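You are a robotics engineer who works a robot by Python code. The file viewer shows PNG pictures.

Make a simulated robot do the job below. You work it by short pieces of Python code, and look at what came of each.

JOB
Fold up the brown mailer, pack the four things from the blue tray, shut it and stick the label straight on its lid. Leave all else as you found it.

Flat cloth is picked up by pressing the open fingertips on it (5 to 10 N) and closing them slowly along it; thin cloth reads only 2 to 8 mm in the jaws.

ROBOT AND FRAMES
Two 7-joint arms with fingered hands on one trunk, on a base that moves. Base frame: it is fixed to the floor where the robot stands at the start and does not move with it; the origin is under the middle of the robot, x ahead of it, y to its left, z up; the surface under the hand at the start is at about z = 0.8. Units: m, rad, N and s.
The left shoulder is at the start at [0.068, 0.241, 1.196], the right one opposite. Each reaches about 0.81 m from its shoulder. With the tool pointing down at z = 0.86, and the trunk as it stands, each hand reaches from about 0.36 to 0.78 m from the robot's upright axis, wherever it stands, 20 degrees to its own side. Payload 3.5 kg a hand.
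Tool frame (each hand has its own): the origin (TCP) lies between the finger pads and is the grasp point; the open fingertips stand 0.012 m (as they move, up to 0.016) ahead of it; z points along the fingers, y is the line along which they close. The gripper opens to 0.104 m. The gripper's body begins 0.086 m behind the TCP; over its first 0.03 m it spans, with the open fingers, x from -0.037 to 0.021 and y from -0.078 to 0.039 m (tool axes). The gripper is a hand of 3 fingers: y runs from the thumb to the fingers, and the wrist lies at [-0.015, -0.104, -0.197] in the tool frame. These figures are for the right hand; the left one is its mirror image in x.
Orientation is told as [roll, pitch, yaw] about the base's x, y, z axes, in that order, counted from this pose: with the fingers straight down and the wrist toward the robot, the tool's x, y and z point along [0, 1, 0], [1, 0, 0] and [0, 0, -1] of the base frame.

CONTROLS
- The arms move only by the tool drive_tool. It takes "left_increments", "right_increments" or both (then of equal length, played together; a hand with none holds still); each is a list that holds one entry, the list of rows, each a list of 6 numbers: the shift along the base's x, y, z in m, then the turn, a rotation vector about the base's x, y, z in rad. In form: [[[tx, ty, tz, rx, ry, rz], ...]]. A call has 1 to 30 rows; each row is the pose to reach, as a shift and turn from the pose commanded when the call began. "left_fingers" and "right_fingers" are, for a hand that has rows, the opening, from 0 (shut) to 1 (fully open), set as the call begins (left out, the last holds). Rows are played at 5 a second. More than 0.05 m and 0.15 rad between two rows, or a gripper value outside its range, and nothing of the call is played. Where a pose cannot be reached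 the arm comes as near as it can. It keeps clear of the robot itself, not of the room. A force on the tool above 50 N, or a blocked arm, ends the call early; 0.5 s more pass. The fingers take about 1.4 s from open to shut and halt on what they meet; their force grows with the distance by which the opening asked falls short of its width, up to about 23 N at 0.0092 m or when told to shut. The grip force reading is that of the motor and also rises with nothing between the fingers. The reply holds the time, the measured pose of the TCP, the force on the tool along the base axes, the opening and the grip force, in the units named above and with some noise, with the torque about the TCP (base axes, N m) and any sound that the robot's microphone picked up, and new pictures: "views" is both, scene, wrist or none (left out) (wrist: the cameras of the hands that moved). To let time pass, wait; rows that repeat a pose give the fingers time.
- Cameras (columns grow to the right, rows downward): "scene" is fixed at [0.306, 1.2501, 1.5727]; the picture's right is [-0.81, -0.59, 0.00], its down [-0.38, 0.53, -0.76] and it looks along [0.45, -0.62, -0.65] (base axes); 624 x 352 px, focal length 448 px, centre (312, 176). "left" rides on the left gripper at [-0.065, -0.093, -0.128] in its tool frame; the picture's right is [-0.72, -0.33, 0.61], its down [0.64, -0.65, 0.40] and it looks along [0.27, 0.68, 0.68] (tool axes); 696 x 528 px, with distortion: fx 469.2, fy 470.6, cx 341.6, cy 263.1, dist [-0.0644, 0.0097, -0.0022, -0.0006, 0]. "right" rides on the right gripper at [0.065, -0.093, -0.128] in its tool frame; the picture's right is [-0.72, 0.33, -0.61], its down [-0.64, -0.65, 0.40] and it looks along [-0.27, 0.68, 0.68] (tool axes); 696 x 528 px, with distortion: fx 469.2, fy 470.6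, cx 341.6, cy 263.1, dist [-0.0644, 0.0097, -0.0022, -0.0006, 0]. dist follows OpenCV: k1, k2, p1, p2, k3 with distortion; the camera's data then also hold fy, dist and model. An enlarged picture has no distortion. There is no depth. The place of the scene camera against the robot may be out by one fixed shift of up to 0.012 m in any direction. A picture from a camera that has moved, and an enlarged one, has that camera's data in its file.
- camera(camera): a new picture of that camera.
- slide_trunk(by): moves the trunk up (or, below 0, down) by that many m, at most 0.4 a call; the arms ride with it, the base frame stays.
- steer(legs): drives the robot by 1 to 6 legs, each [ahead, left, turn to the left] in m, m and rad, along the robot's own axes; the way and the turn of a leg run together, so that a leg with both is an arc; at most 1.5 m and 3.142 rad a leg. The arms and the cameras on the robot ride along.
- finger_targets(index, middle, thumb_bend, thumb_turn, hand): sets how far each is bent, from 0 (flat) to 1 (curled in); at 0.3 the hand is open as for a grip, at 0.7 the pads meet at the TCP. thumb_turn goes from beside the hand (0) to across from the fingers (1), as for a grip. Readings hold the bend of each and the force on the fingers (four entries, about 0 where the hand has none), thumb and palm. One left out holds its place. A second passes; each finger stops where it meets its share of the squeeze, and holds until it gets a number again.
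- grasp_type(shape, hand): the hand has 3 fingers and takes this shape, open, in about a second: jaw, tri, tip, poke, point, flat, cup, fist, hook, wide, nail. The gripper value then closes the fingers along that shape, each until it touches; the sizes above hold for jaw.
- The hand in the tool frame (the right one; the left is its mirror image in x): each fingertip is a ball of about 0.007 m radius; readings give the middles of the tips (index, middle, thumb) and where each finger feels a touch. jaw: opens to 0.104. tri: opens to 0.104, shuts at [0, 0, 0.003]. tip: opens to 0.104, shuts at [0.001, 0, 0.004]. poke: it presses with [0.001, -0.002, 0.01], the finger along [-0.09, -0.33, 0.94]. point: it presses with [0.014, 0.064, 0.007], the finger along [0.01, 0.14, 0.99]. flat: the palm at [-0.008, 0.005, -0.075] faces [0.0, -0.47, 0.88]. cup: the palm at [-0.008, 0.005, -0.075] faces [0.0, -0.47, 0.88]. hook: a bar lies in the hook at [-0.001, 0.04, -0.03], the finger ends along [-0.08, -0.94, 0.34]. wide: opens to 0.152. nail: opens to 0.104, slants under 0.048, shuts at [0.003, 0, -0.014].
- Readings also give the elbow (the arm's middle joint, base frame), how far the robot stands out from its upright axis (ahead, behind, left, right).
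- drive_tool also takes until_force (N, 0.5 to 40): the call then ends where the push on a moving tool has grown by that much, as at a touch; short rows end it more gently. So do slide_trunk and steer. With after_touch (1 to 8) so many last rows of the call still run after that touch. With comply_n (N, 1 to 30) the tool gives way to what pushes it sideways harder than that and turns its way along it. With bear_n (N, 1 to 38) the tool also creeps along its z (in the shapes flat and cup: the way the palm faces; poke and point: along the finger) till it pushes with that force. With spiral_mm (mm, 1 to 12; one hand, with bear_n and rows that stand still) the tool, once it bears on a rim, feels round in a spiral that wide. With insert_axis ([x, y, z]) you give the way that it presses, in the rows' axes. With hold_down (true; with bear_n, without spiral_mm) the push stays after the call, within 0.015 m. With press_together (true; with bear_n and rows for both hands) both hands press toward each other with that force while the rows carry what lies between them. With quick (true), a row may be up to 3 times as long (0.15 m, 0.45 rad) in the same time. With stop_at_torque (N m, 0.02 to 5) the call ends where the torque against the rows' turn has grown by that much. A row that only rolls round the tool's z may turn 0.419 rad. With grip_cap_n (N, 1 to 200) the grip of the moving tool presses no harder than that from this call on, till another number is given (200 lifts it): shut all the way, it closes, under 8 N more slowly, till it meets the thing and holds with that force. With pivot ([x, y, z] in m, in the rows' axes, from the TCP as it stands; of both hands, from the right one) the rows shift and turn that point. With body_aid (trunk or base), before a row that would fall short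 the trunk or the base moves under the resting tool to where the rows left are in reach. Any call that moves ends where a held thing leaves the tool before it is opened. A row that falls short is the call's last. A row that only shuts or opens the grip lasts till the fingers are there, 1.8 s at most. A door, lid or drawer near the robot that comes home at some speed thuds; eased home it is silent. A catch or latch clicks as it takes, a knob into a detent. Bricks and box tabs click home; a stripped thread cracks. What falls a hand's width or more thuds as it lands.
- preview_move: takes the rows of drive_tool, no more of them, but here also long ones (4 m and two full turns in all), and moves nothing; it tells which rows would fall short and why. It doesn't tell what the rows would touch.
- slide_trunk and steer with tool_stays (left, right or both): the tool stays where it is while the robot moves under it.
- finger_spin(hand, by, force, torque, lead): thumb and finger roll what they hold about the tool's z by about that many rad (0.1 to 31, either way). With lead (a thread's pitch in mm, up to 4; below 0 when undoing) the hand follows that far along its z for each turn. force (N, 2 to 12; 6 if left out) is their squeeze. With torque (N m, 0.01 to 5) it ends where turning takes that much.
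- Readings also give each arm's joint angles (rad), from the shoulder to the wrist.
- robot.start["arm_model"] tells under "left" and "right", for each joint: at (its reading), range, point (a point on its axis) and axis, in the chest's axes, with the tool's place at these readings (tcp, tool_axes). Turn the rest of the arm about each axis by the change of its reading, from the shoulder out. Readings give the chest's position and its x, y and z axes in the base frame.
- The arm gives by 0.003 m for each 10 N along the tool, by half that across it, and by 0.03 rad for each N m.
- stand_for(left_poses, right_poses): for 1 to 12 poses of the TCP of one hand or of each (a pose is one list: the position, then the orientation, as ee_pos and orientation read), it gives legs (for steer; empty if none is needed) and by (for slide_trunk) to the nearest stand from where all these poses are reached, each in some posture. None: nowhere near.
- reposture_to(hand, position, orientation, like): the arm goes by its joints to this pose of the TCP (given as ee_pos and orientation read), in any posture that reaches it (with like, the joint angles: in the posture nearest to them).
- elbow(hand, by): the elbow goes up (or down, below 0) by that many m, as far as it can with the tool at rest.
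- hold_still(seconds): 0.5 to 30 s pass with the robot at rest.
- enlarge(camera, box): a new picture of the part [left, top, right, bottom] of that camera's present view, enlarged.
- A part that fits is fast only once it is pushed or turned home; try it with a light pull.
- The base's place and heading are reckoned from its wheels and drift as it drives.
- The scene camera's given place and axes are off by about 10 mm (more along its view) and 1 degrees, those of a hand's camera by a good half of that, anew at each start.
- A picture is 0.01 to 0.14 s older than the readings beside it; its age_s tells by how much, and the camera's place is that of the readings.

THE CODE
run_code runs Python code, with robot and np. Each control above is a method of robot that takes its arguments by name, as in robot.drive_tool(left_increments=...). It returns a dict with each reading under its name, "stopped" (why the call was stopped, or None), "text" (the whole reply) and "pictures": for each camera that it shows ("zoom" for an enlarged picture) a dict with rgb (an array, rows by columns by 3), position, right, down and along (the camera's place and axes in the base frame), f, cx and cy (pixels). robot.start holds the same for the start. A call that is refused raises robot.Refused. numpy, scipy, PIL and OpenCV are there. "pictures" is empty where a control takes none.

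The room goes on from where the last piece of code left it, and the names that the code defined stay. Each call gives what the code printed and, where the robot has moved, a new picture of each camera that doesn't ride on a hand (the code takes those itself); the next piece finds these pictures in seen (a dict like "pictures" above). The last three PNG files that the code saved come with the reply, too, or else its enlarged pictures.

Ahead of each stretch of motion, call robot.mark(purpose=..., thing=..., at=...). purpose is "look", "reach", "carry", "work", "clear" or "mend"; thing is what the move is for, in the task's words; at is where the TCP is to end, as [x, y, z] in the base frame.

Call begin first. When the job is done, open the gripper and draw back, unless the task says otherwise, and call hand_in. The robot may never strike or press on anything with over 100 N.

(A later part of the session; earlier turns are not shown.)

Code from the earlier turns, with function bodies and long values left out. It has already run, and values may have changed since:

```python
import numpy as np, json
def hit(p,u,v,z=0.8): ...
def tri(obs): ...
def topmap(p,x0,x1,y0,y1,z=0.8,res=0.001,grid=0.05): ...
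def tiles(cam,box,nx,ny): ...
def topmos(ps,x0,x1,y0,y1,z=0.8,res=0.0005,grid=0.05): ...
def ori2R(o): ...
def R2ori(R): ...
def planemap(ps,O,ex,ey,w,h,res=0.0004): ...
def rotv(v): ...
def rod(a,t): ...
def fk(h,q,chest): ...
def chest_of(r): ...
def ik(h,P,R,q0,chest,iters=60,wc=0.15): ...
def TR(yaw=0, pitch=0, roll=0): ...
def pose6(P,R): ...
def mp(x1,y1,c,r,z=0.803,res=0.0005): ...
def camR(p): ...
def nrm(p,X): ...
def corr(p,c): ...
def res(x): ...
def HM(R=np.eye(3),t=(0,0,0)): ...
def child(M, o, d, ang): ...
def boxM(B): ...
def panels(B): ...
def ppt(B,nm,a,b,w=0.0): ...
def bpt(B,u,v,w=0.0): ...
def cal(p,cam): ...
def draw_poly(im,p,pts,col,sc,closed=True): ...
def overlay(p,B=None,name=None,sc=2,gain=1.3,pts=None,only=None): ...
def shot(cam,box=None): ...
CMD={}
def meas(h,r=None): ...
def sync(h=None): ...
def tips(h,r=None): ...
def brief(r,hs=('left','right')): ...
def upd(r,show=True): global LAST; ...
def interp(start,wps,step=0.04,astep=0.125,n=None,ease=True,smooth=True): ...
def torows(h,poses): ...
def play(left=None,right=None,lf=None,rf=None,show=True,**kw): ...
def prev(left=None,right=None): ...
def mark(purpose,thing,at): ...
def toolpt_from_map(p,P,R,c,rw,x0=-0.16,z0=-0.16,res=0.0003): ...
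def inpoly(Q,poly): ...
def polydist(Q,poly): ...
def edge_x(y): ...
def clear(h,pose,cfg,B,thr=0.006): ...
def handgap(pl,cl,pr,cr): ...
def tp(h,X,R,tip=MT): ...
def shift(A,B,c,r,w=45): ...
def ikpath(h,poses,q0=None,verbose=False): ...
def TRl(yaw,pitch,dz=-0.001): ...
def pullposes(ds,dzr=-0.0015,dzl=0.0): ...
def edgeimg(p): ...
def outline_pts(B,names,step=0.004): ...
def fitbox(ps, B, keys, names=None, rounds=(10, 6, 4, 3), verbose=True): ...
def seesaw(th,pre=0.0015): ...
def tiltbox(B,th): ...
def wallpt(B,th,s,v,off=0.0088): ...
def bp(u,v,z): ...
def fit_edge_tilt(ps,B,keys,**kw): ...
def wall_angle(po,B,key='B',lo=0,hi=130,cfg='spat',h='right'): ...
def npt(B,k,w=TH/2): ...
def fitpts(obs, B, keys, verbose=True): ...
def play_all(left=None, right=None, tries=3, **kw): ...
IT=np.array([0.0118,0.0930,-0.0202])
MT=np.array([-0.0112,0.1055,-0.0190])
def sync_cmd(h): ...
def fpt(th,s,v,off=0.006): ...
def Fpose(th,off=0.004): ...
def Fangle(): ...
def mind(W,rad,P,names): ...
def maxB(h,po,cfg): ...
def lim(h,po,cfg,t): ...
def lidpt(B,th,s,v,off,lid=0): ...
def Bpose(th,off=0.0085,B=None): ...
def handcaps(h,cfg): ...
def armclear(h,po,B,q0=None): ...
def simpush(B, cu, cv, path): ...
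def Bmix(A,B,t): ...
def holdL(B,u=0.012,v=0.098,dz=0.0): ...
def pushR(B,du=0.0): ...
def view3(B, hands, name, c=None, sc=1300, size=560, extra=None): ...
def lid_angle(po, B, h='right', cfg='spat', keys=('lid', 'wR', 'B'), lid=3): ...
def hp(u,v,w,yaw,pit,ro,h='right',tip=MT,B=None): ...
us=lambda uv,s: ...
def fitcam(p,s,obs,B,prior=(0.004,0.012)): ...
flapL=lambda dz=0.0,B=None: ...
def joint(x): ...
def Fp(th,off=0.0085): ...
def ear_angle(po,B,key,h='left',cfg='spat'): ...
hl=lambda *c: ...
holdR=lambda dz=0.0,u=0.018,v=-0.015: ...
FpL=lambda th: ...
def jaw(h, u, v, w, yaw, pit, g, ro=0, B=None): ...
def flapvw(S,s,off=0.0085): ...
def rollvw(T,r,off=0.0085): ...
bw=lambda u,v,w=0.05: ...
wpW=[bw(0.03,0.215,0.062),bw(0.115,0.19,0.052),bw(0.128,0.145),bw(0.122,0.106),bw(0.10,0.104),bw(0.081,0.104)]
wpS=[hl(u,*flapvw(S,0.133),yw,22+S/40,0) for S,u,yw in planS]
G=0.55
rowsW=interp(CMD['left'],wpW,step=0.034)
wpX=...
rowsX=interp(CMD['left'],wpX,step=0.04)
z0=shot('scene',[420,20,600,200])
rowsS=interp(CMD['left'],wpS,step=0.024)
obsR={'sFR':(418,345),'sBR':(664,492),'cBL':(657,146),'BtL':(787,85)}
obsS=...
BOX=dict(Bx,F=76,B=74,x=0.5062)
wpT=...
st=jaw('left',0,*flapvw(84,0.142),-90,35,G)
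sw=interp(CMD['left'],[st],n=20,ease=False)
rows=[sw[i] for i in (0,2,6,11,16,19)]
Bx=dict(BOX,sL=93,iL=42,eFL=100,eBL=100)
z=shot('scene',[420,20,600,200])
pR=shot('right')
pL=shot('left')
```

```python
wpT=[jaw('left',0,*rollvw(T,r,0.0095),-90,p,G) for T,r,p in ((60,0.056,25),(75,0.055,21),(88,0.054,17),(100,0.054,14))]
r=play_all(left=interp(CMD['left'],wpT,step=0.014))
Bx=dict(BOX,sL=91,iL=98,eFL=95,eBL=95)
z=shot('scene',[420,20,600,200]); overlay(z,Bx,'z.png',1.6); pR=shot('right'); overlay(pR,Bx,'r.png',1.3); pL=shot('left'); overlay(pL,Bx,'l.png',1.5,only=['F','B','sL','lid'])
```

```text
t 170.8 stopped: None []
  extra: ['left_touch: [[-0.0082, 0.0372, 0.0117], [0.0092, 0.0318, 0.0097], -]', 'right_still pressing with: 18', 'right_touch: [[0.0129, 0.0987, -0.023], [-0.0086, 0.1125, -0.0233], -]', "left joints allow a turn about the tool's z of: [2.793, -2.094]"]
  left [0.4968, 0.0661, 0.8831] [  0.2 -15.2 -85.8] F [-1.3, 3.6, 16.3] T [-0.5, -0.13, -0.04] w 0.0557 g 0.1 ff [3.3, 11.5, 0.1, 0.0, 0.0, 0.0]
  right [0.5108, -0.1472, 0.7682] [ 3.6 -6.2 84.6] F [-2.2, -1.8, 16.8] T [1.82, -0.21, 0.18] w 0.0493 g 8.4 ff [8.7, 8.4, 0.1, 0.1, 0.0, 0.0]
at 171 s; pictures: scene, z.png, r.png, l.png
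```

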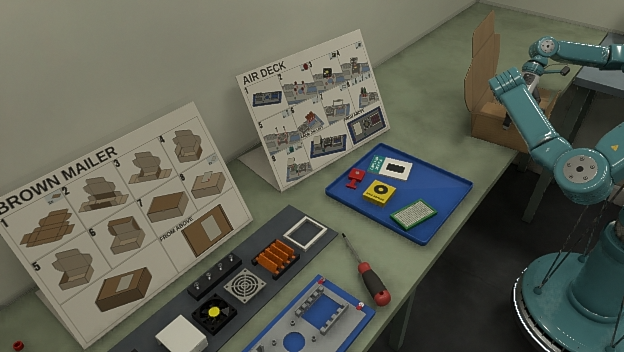

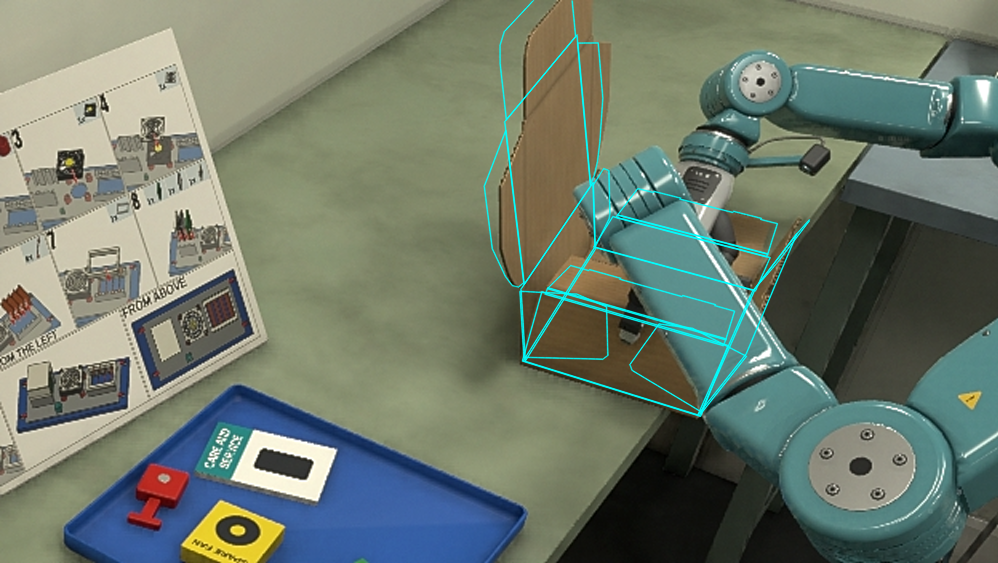

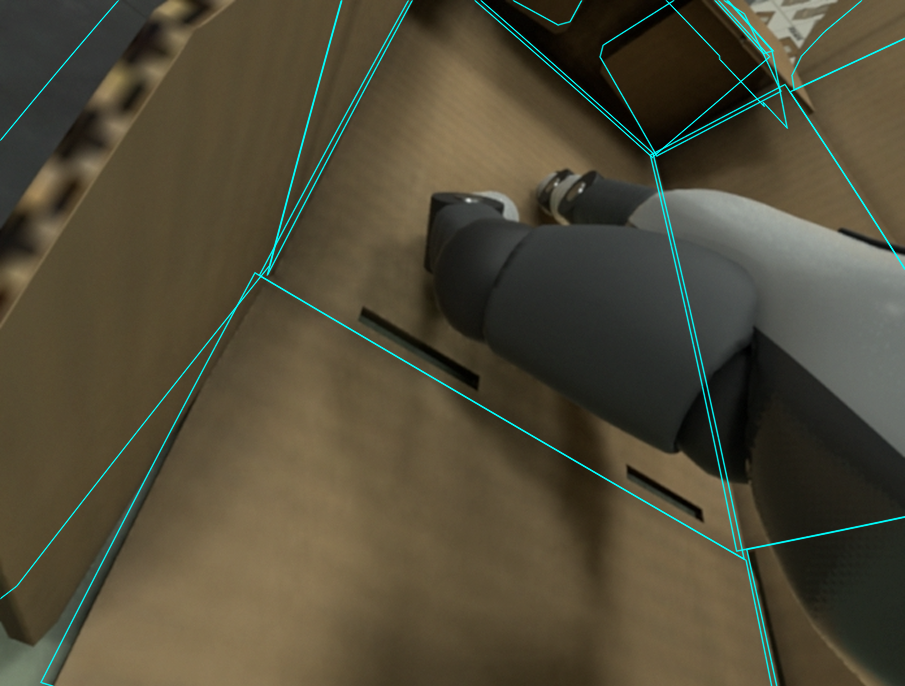

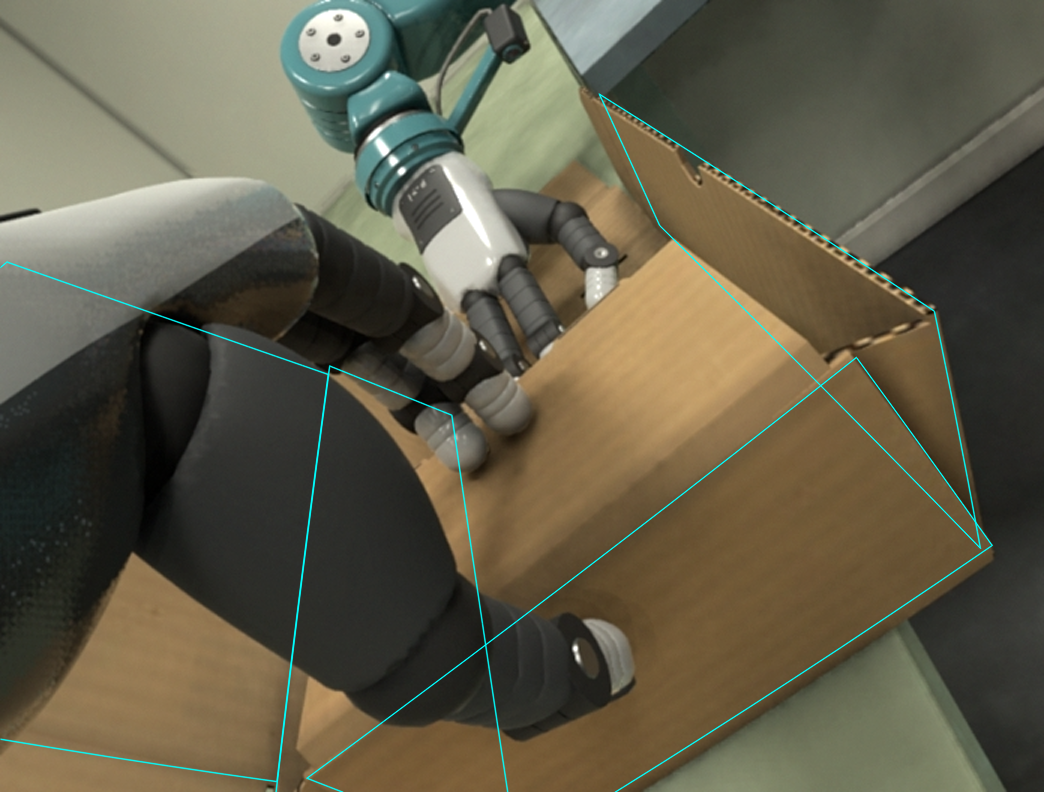

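```python
za=shot('left',[500,160,696,310]); overlay(za,None,'l.png',1.3)
r=upd(robot.hold_still(seconds=2.0))
zb=shot('left',[500,160,696,310]); overlay(zb,None,'r.png',1.3)
z=shot('scene',[420,20,600,200]); overlay(z,dict(Bx,B=78,F=78,iL=88),'z.png',1.6)
```

```text
t 173.0 stopped: None [('left_mean force', [-1.0, 4.46, 16.2]), ('right_mean force', [-1.66, -1.92, 16.96])]
  extra: ['left_touch: [-, [0.0072, 0.036, 0.0113], -]', 'right_still pressing with: 18', 'right_touch: [[0.0131, 0.099, -0.0234], [-0.0081, 0.112, -0.0231], -]']
  left [0.4973, 0.0679, 0.8811] [  0.3 -15.1 -85.7] F [-0.6, 2.8, 14.0] T [-0.58, -0.1, 0.05] w 0.0571 g 0.0 ff [0.2, 13.8, 0.1, 0.0, 0.0, 0.0]
  right [0.5108, -0.1472, 0.7682] [ 3.6 -6.2 84.6] F [-1.9, -2.7, 16.4] T [1.76, -0.21, 0.18] w 0.0493 g 8.7 ff [8.7, 8.4, 0.0, 0.1, 0.1, 0.1]
at 173 s; pictures: scene, l.png, r.png, z.png
```

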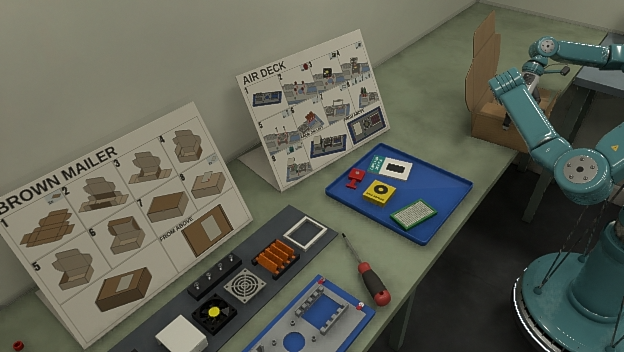

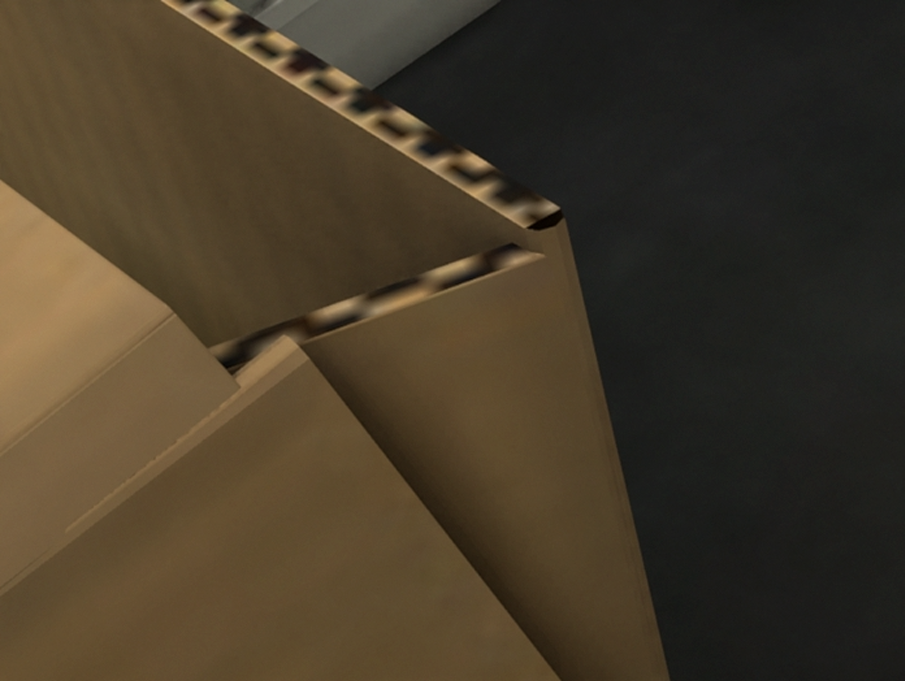

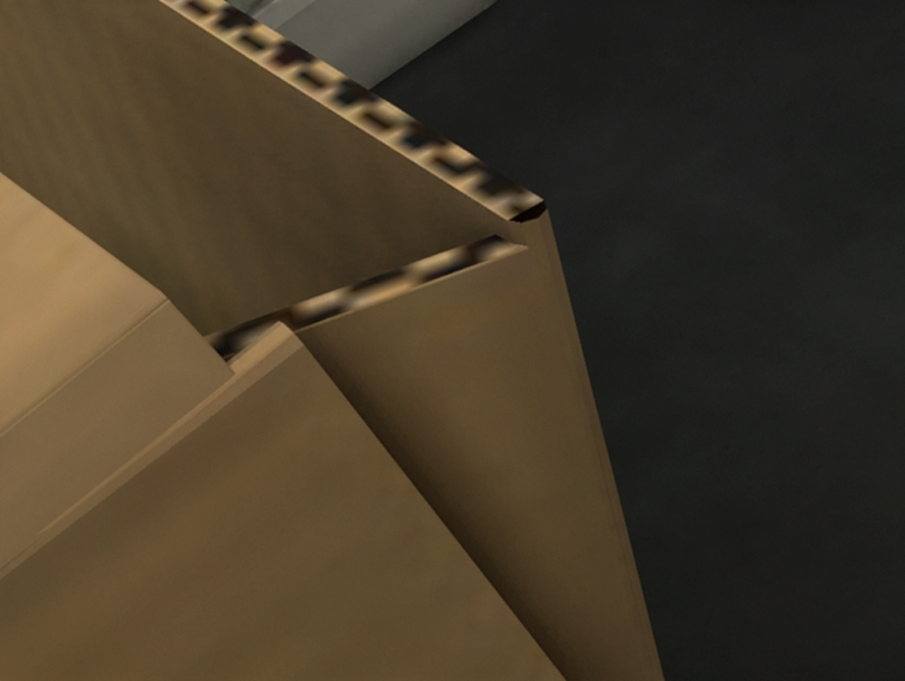

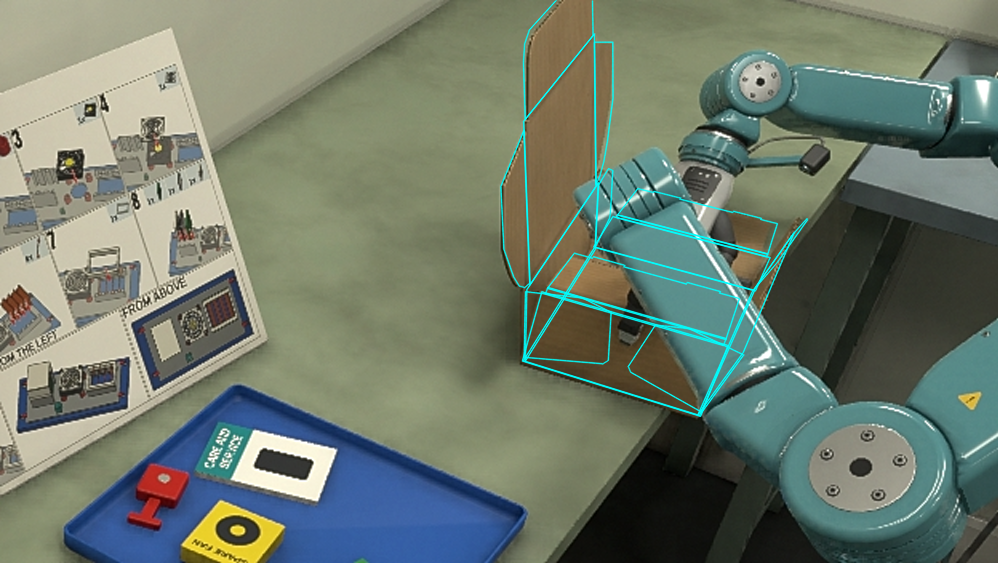

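```python
wpT=[jaw('left',0,v,w,-90,p,G) for v,w,p in ((0.066,0.0745,13),(0.068,0.0705,12))]
r=play_all(left=wpT+[wpT[-1]]*10)
print(np.round([(np.linalg.inv(boxM(BOX))@np.r_[t,1])[:3] for t in tips('left')],4))
Bx=dict(BOX,sL=91,iL=95,eFL=95,eBL=95,F=80,B=80)
z=shot('scene',[420,20,600,200]); overlay(z,Bx,'z.png',1.6); pR=shot('right'); overlay(pR,Bx,'r.png',1.3); pL=shot('left'); overlay(pL,Bx,'l.png',1.5,only=['F','B','sL','lid'])
```

```text
t 175.7 stopped: None [('left_mean force', [-0.74, 1.36, 23.48]), ('right_mean force', [-1.33, -0.47, 16.94])]
  extra: ['left_touch: [-, [0.0077, 0.0359, 0.0121], -]', 'right_still pressing with: 18', 'right_touch: [[0.0123, 0.0989, -0.0245], [-0.009, 0.1123, -0.0242], -]', "left joints allow a turn about the tool's z of: [2.793, -2.094]"]
  left [0.4975, 0.0678, 0.8789] [  0.5 -14.  -85.7] F [-0.4, -0.6, 22.5] T [-0.89, -0.23, -0.03] w 0.0567 g 0.2 ff [0.1, 23.0, 0.0, 0.1, 0.0, 0.0]
  right [0.5106, -0.1476, 0.7679] [ 3.4 -6.4 84.6] F [-0.7, -0.9, 16.7] T [1.72, -0.23, 0.14] w 0.0497 g 8.7 ff [8.7, 8.4, 0.0, 0.0, 0.0, 0.1]
[[-0.007   0.0668  0.0828]
 [ 0.0099  0.0653  0.0828]
 [-0.0006  0.1373  0.0661]]
at 176 s; pictures: scene, z.png, r.png, l.png
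```

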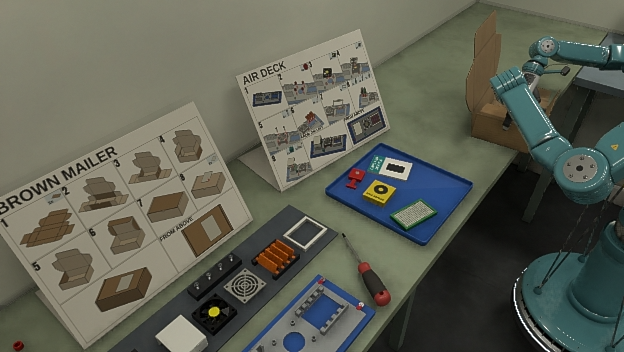

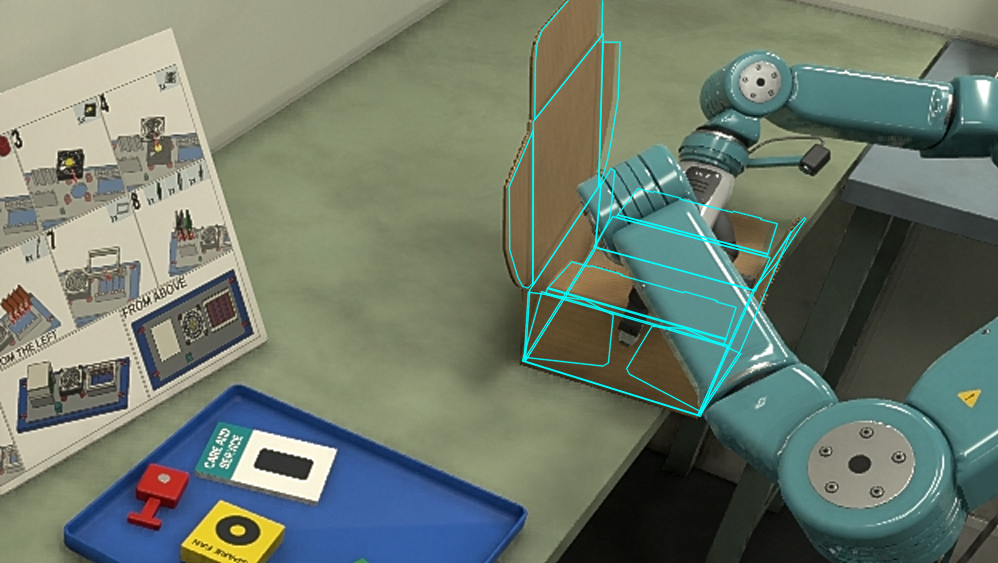

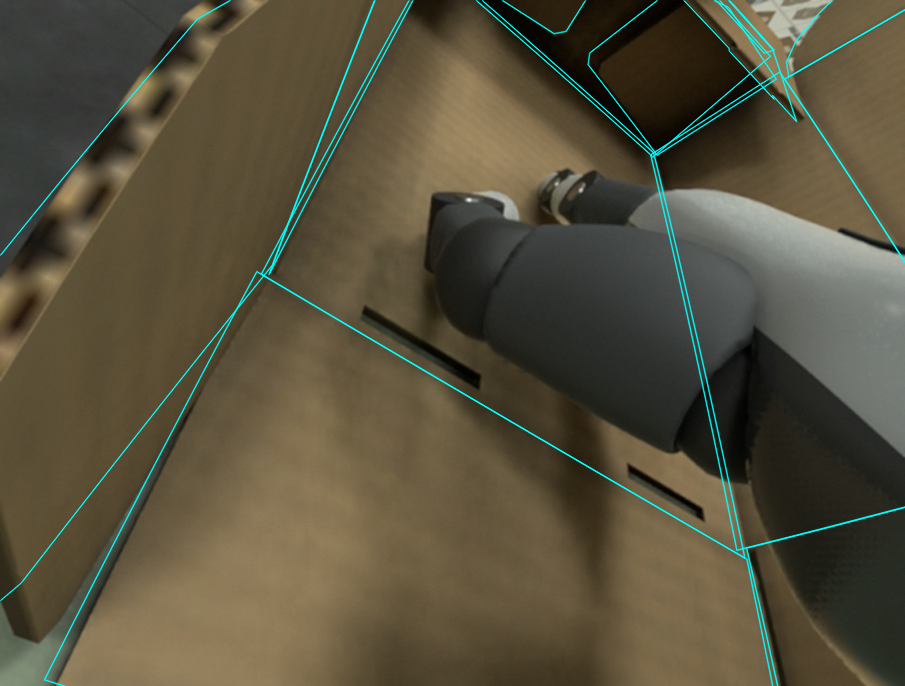

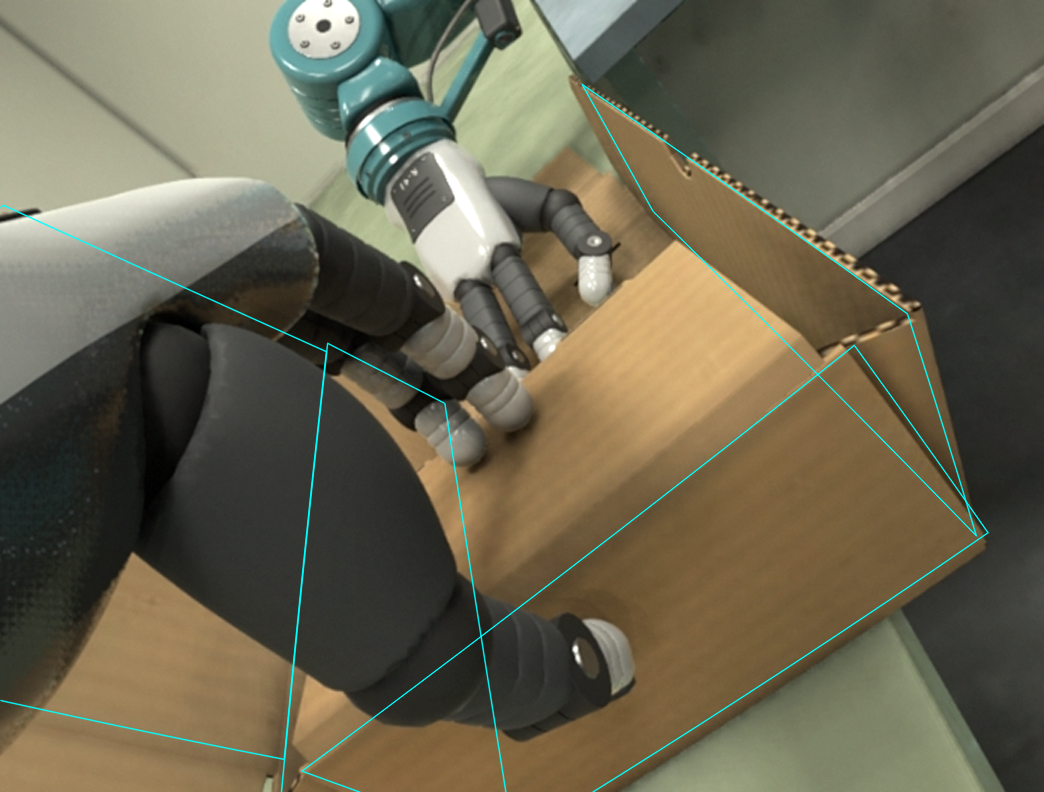

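```python
BOX.update(F=78,B=79,sL=91,iL=93,eFL=95,eBL=95)
r=play(left=[CMD['left']]*4,bear_n=10,hold_down=True,insert_axis=[0,0,-1]); print(sync_cmd('left'),sync_cmd('right'))
planF=[(55,0.06,66,20,-0.03),(100,0.06,66,17,-0.03)]
wpF=[holdR(0.03),hp(-0.005,-0.02,0.10,78,8,2),hp(-0.08,-0.03,0.108,70,14,0),hp(-0.118,-0.032,0.088,67,18,0),Fp(68)]
rowsF=interp(CMD['right'],wpF,step=0.036)
print([clear('right',po,'spat',BOX,0.008) for po in rowsF],ikpath('right',rowsF),min(handgap(meas('left'),G,po,'spat')[0] for po in rowsF))
bk=lambda u,v,w,yw,ro=-16: hp(u,v,w,yw,14,ro,'right',IT)
wpK=[Fp(78),hp(-0.125,-0.13,0.062,68,19,0),hp(-0.10,-0.235,0.062,74,16,0),hp(0.03,-0.25,0.062,86,14,-4),bk(0.115,-0.215,0.058,100,-9),bk(0.122,-0.15,0.058,112,-14),bk(0.112,-0.085,0.06,121)]
wpK2=[bk(0.10,-0.078,0.06,122),bk(0.085,-0.078,0.06,123)]
rowsK=interp(Fp(94),wpK,step=0.04); q=ikpath('right',rowsF)[1]
print([clear('right',po,'spat',BOX,0.008) for po in rowsK],ikpath('right',rowsK+wpK2,q),[clear('right',po,'spat',dict(BOX,B=b),0.008) for po,b in zip(wpK2,(79,92))])
prev(right=rowsF+rowsK+wpK2)
```

```text
t 176.7 stopped: None [('left_mean force', [0.34, -2.4, 15.33]), ('right_mean force', [-1.75, -0.16, 17.02])]
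  extra: ['left_still pressing with: 10', 'left_touch: [-, [0.0084, 0.0361, 0.013], -]', 'right_still pressing with: 18', 'right_touch: [[0.0129, 0.0988, -0.0236], [-0.0095, 0.1125, -0.0241], -]', "left joints allow a turn about the tool's z of: [2.793, -2.094]"]
  left [0.4974, 0.0682, 0.8811] [  0.1 -12.9 -85.4] F [2.3, -4.4, 10.2] T [-0.39, -0.14, 0.03] w 0.0564 g 0.1 ff [0.0, 10.6, 0.0, 0.0, 0.1, 0.0]
  right [0.511, -0.1476, 0.7677] [ 3.6 -6.3 84.7] F [-2.6, 0.2, 16.9] T [1.75, -0.22, 0.22] w 0.0499 g 8.4 ff [8.8, 8.5, 0.0, 0.0, 0.1, 0.1]
[-0.0012  0.0021 -0.0059] [-0.0013 -0.0035 -0.0097]
[['base/index2+ -7', 'TABLE/middle2 -6'], [], [], [], [], [], [], [], [], []] ('err 0.0000 margin 0.11 elbow z 0.957', array([-0.18,  0.89, -0.43,  2.26,  1.2 , -0.67, -0.78])) 0.066
[['F/middle2- 1'], [], [], [], [], [], [], [], [], [], [], [], [], [], [], [], [], [], [], []] ('err 0.0499 margin 0.00 elbow z 0.993', array([ 1.24,  0.17, -0.73,  0.33,  1.59, -1.67, -2.28])) [['B/index2- -0', 'eBR/thumb2- -2', 'lid/index1- 4', 'wR/index1- 7'], ['B/index2- -1', 'eBR/thumb2- -2', 'lid/index1- 7']]
right hand would fall short: row 23, 24, 25, 26, 27, 28, 29, 30 (row 23: the arm is stretched; short by 0.056 m and 0.087 rad; the last pose is in reach with the trunk moved by -0.15 m; with body_aid the robot looks for a place from which the rows are in reach)
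right fingertips at the last pose, as now bent (base frame): [[0.591, -0.104, 0.869], [0.601, -0.081, 0.878], [0.608, -0.165, 0.861]]
at 177 s; pictures: scene
```

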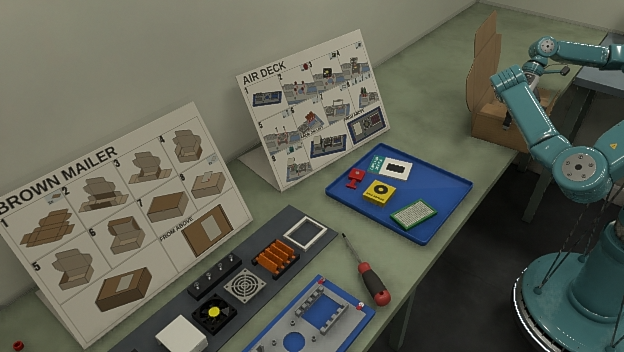

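```python
rowsF=interp(CMD['right'],wpF,step=0.036)
mark('reach','brown mailer',rowsF[-1][0]); r=play_all(right=rowsF,show=False)
rows=[Fp(t) for t in (76,82,88,92,94,94)]
mark('work','brown mailer',rows[-1][0]); r=play_all(right=rows)
Bx=dict(BOX,F=90)
z=shot('scene',[420,20,600,200]); overlay(z,Bx,'z.png',1.6); pL=shot('left'); overlay(pL,Bx,'l.png',1.5,only=['F','B','sL','lid'])
wg=lambda u,v,w,yw=86: hp(u,v,w,yw,16,-6,'right',IT)
wpK=[Fp(80),hp(-0.122,-0.13,0.075,68,19,0),hp(-0.085,-0.215,0.10,73,17,0),hp(0.04,-0.225,0.108,80,16,-3),wg(0.118,-0.205,0.112,84),wg(0.128,-0.14,0.114)]
wpK2=[wg(0.11,-0.136,0.115),wg(0.082,-0.136,0.116)]
rowsK=interp(CMD['right'],wpK,step=0.04)
print([clear('right',po,'spat',Bx,0.008) for po in rowsK],ikpath('right',rowsK+wpK2),[(lid_angle(po,Bx,lid=-2)) for po in wpK2]); prev(right=rowsK+wpK2)
```

```text
t 180.8 stopped: None []
  extra: ['left_still pressing with: 10', 'left_touch: [-, [0.0102, 0.0334, 0.0127], -]', 'right_touch: [-, [-0.0116, 0.1119, -0.0157], -]', "right joints allow a turn about the tool's z of: [1.222, -4.363]"]
  left [0.4979, 0.0691, 0.8786] [  0.  -12.7 -85.7] F [1.6, -0.4, 9.6] T [-0.36, -0.11, 0.04] w 0.0563 g 0.0 ff [0.1, 9.5, 0.0, 0.1, 0.0, 0.1]
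  right [0.3809, -0.1551, 0.8117] [  0.1 -17.2  70.9] F [-3.1, -1.9, -0.5] T [0.11, -0.18, 0.24] w 0.0466 g 1.6 ff [0.0, 3.2, 0.0, 0.1, 0.1, 0.0]
[[], [], [], [], [], [], [], [], [], [], [], [], [], [], [], ['wR/index0- 4']] ('err 0.0000 margin 0.26 elbow z 0.969', array([ 0.9 ,  0.67, -0.64,  1.21,  1.78, -1.36, -1.44])) [(np.float64(85.0), 'wR', 'index0', array([ 0.062,  0.06 , -0.008])), (np.float64(97.0), 'wR', 'index0', array([ 0.062,  0.058, -0.008]))]
every row is in reach
right fingertips at the last pose, as now bent (base frame): [[0.598, -0.163, 0.916], [0.617, -0.152, 0.918], [0.573, -0.219, 0.92]]
at 181 s; pictures: scene, z.png, l.png
```

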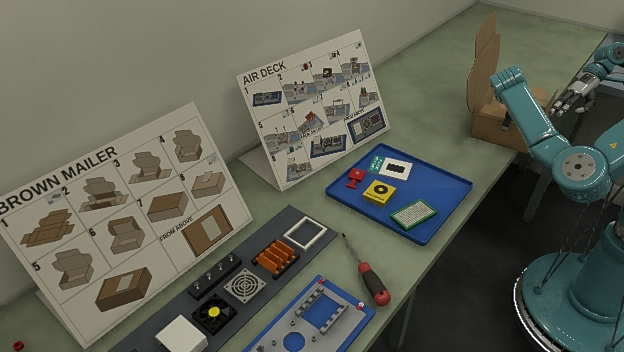

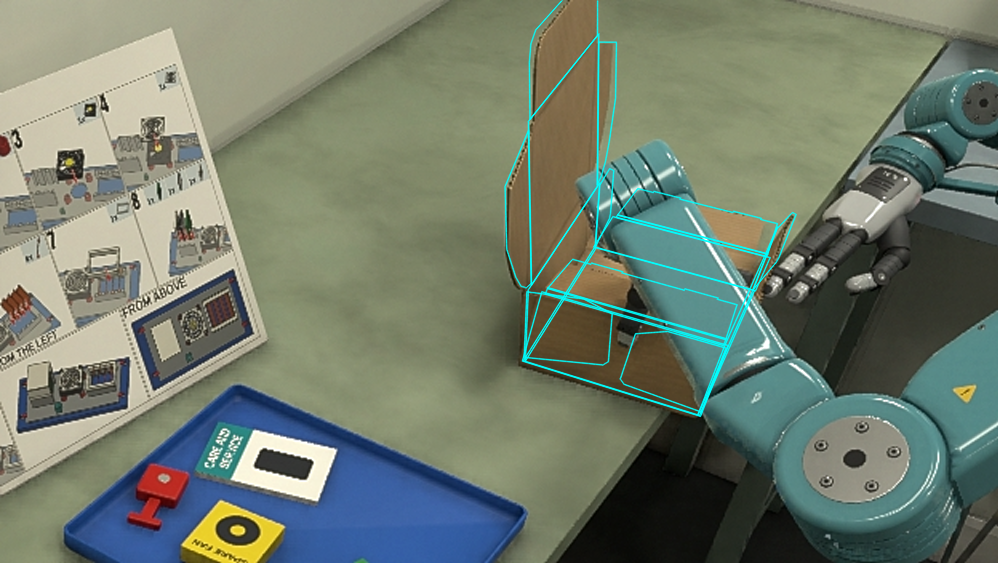

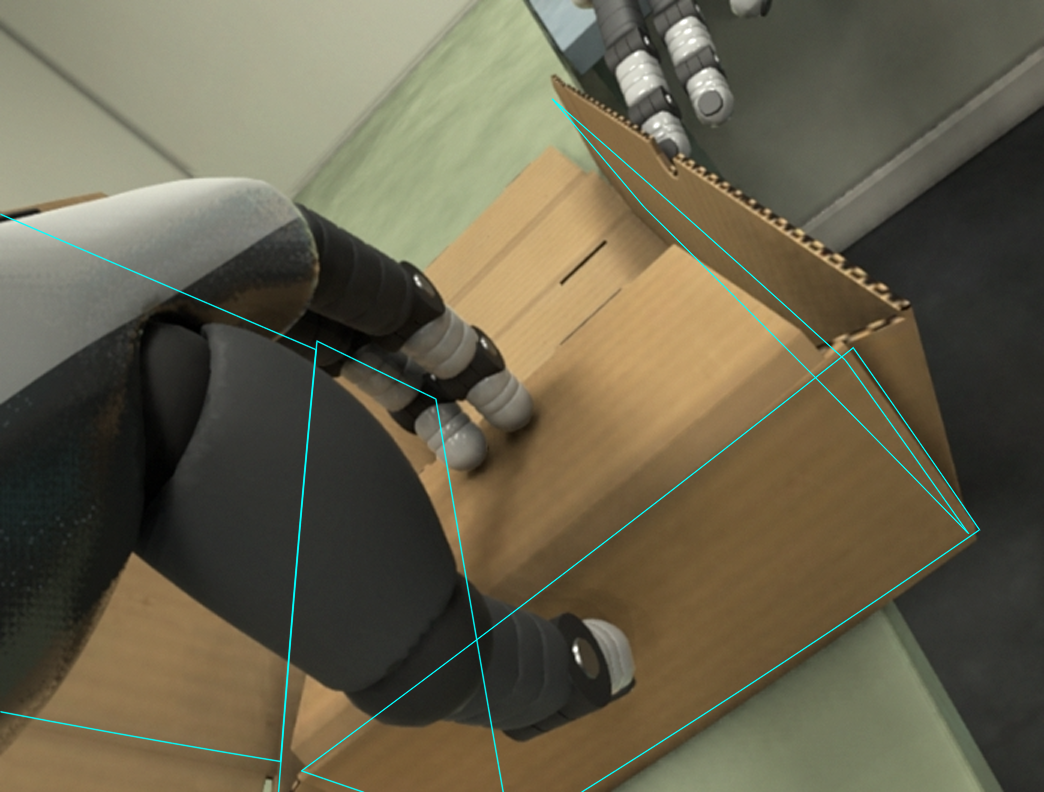

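```python
ub=lambda X,B=None:(np.linalg.inv(boxM(B or BOX))@np.r_[X,1])[:3]
print(np.round([ub(t) for t in tips('right')],4),Fangle(),np.round(ub(CMD['right'][0]+CMD['right'][1]@MT),4))
obsL={'sFR':(583,262),'iRf':(553,146),'FtL':(906,304),'FtR':(555,77),'notch':(678,156),'sLf':(845,342)}
Bx=fitpts([(pL,1.5,obsL)],dict(BOX,F=80),['x','y','yaw','F','sL'])
overlay(pL,Bx,'l.png',1.5,only=['F','B','sL','lid','sR','iR','eFL']); pR=shot('right'); overlay(pR,Bx,'r.png',1.3)
z=shot('scene',[480,60,600,160]); overlay(z,Bx,'z.png',1.6)
```

```text
[[-0.1117 -0.0312  0.0571]
 [-0.0895 -0.0279  0.0573]
 [-0.1553 -0.0739  0.0615]] (np.float64(89.0359404574466), np.float64(0.05808454522967244)) [-0.0843 -0.03    0.0604]
{'x': 0.5092, 'y': -0.0333, 'yaw': 5.6288, 'F': 78.2808, 'sL': 91.1874}
  res {'sFR': 0.6, 'iRf': 0.2, 'FtL': 0.2, 'FtR': 6.9, 'notch': 5.3, 'sLf': 0.1}
at 181 s; pictures: l.png, r.png, z.png
```

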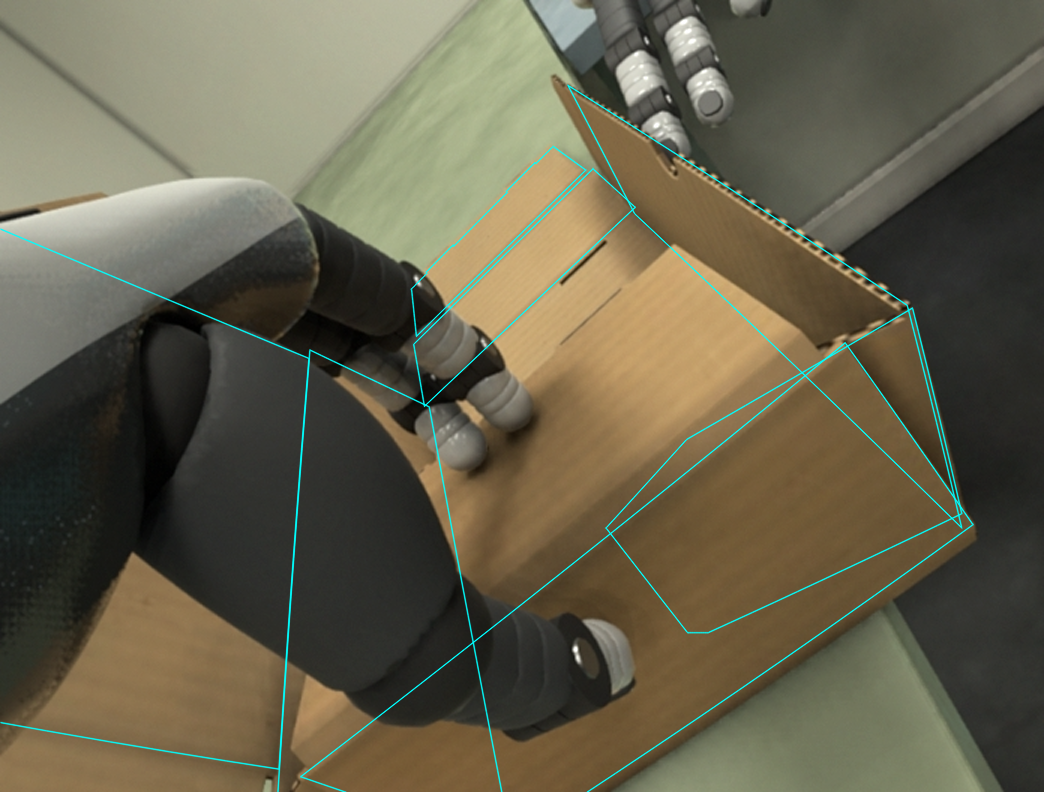

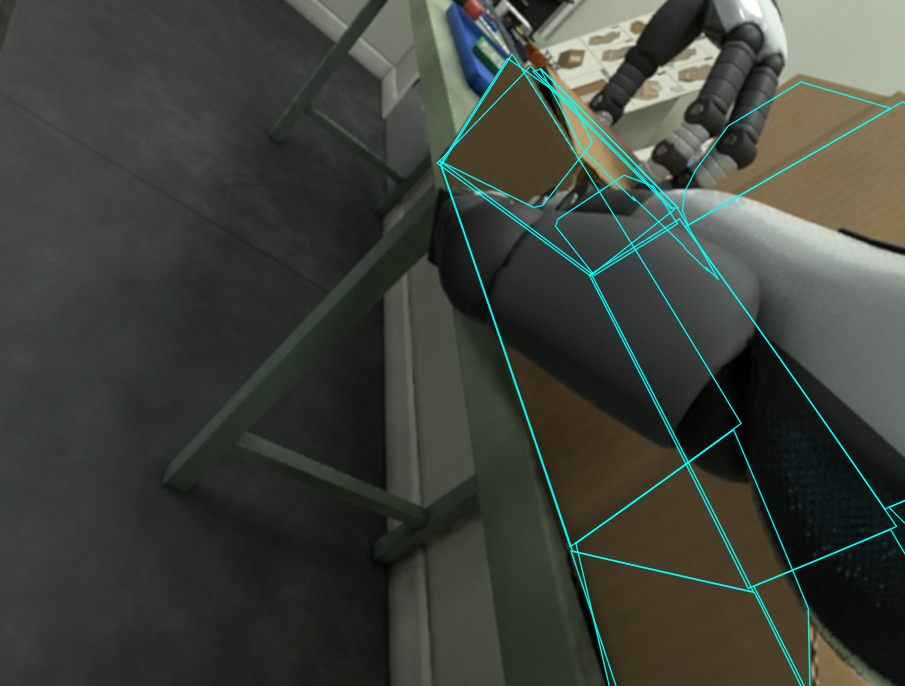

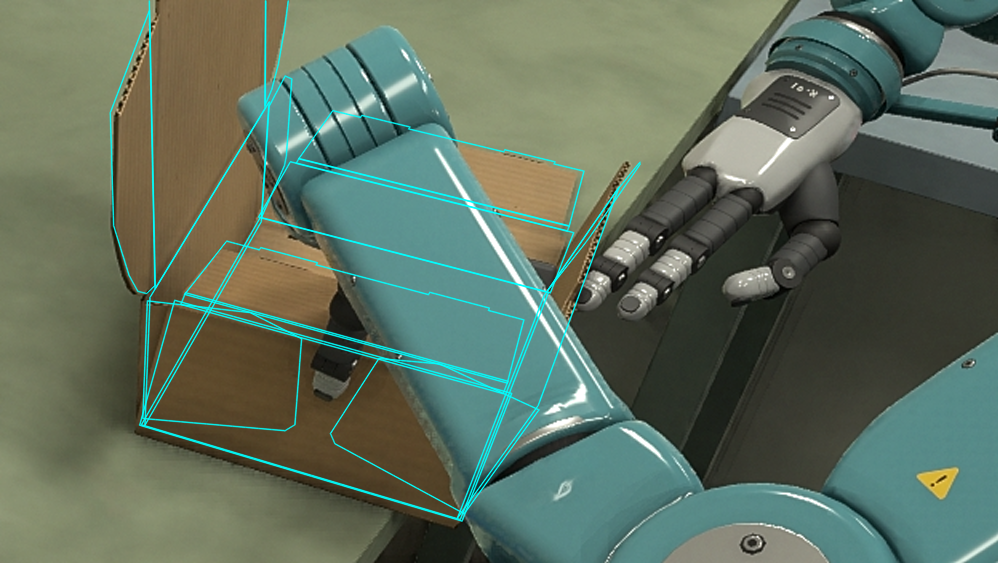

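```python
BOX=dict(Bx,x=0.5098,y=-0.0325,yaw=5.4,F=81)
sync_cmd('left'); print(np.round([ub(t) for t in tips('left')],4))
G=0.24
rows=[jaw('left',0.002,v,w,-90,p,g) for v,w,p,g in ((0.074,0.079,16,0.49),(0.084,0.081,20,0.40),(0.093,0.082,24,0.31),(0.099,0.083,27,0.24))]
mark('work','brown mailer',rows[-1][0])
r=play(left=rows+[rows[-1]]*4,lf=G,bear_n=12,hold_down=True,insert_axis=[0,0,-1]); print(sync_cmd('left'))
print(np.round([ub(t) for t in tips('left')],4),Fangle())
Bx=dict(BOX,F=86)
z=shot('scene',[420,20,600,200]); overlay(z,Bx,'z.png',1.6); pL=shot('left'); overlay(pL,Bx,'l.png',1.5,only=['F','B','sL','lid'])
```

```text
[[-0.009   0.0676  0.0818]
 [ 0.0079  0.0674  0.0813]
 [-0.0012  0.1383  0.0666]]
t 182.8 stopped: None [('left_mean force', [-0.37, 0.88, 4.93]), ('right_mean force', [0.0, -0.16, 0.24])]
  extra: ['left_still pressing with: 12', 'left_touch: [[-0.0054, 0.0165, 0.0069], [0.0138, 0.0184, 0.0102], [-0.001, -0.0196, 0.0053]]', "left joints allow a turn about the tool's z of: [2.618, -2.443]"]
  left [0.4998, 0.0865, 0.8681] [ -0.3 -26.9 -84.6] F [-0.5, 1.1, 5.8] T [0.01, -0.01, 0.0] w 0.0322 g 5.4 ff [4.2, 1.1, 0.0, 0.0, 4.1, 0.0]
  right [0.3827, -0.1542, 0.8106] [  0.3 -17.1  70.4] F [0.2, 0.2, 0.8] T [-0.02, 0.0, -0.01] w 0.0466 g 0.0 ff [0.0, 0.0, 0.0, 0.0, 0.1, 0.0]
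[-0.002  -0.0014 -0.0018]
[[-0.0043  0.0998  0.0724]
 [ 0.0117  0.0994  0.0745]
 [ 0.0021  0.1403  0.0525]] (np.float64(90.83020950579092), np.float64(0.058356473155357406))
at 183 s; pictures: scene, z.png, l.png
```

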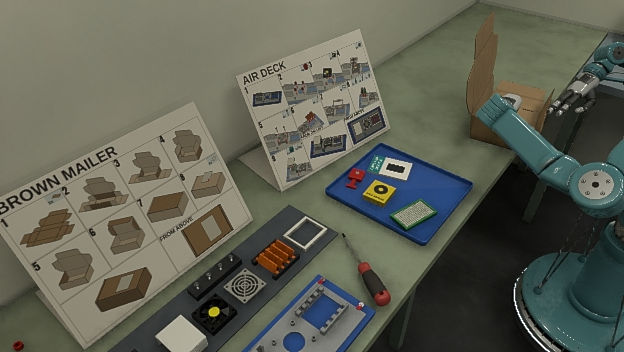

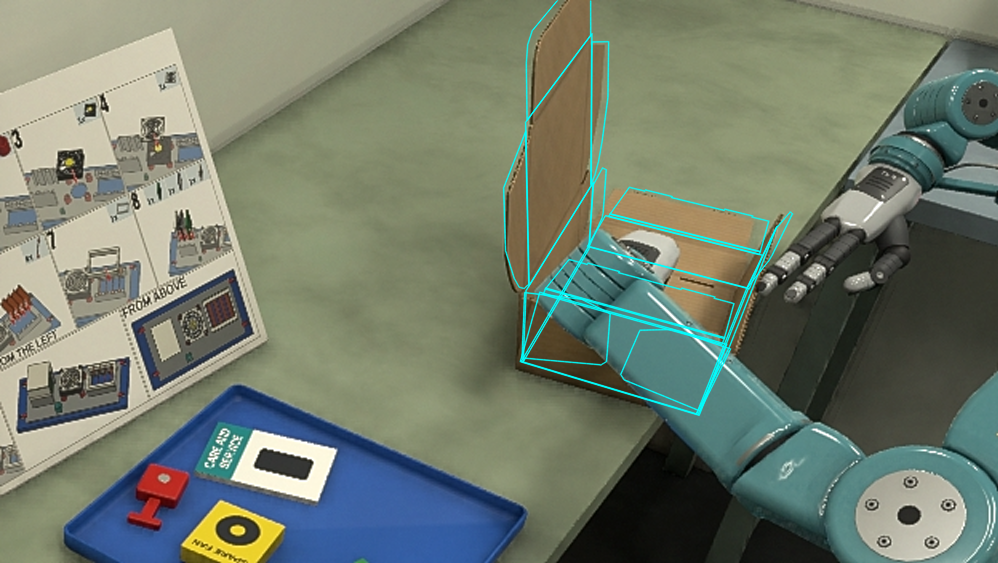

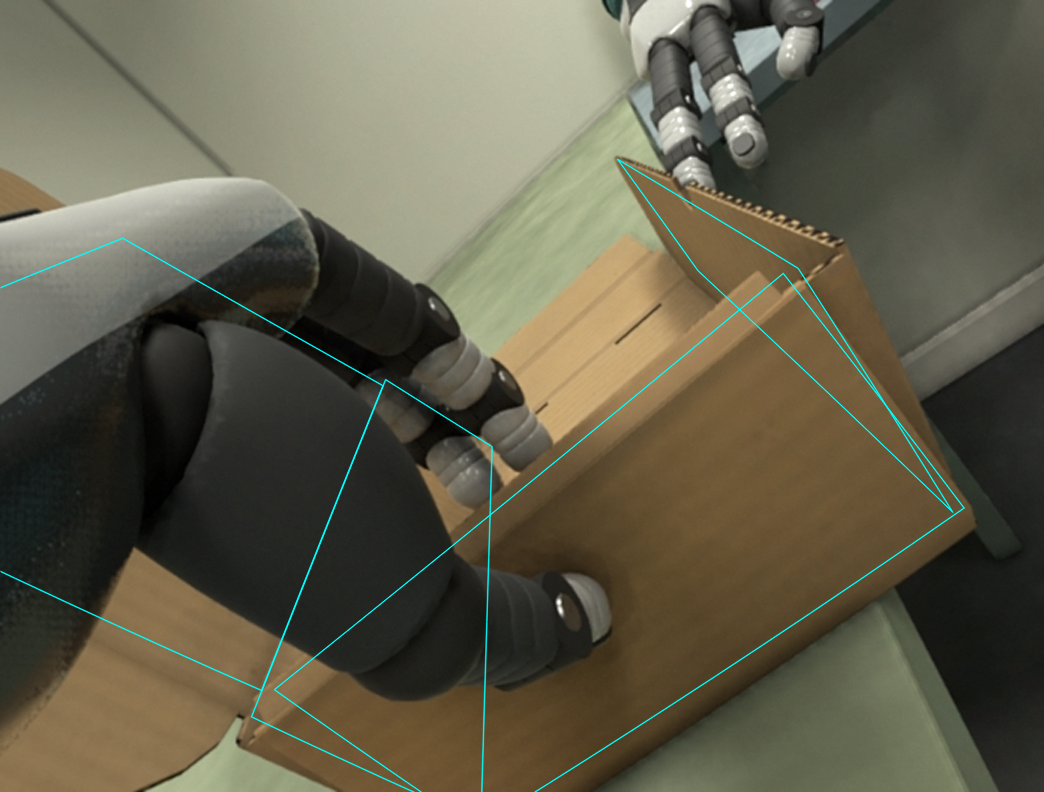

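```python
obsL={'sFR':(638,324),'iRf':(626,236),'FtL':(840,243),'sLf':(798,283),'cFL':(972,528)}
obsS={'sFR':(697,284),'iRb':(627,189),'iRf':(767,225),'cBL':(516,368),'BtL':(522,294),'lidL':(531,121)}
Bx=fitpts([(pL,1.5,obsL),(z,1.6,obsS)],dict(BOX,F=81,y=-0.025),['x','y','yaw','F','sL','B','lid'])
Bx['iL']=128
overlay(pL,Bx,'l.png',1.5,only=['F','B','sL','tL','iL','sR','iR']); zz=shot('left',[440,130,640,280]); overlay(zz,None,'r.png',1.4)
z=shot('scene',[470,60,590,160]); overlay(z,Bx,'z.png',1.6); print(np.round([ub(t,Bx) for t in tips('left')],4),np.round([ub(t,Bx) for t in tips('right')],4))
```

```text
{'x': 0.5119, 'y': -0.0238, 'yaw': 6.0479, 'F': 79.5384, 'sL': 89.6889, 'B': 79.6316, 'lid': -0.6503}
  res {'sFR': 5.0, 'iRf': 7.0, 'FtL': 2.6, 'sLf': 1.5, 'cFL': 0.3, 'iRb': 6.4, 'cBL': 3.2, 'BtL': 0.5, 'lidL': 4.4}
[[-0.0061  0.0914  0.0724]
 [ 0.0099  0.0909  0.0745]
 [ 0.0008  0.1318  0.0525]] [[-0.1165 -0.0363  0.056 ]
 [-0.0909 -0.0349  0.0579]
 [-0.1617 -0.0773  0.0606]]
at 183 s; pictures: l.png, r.png, z.png
```

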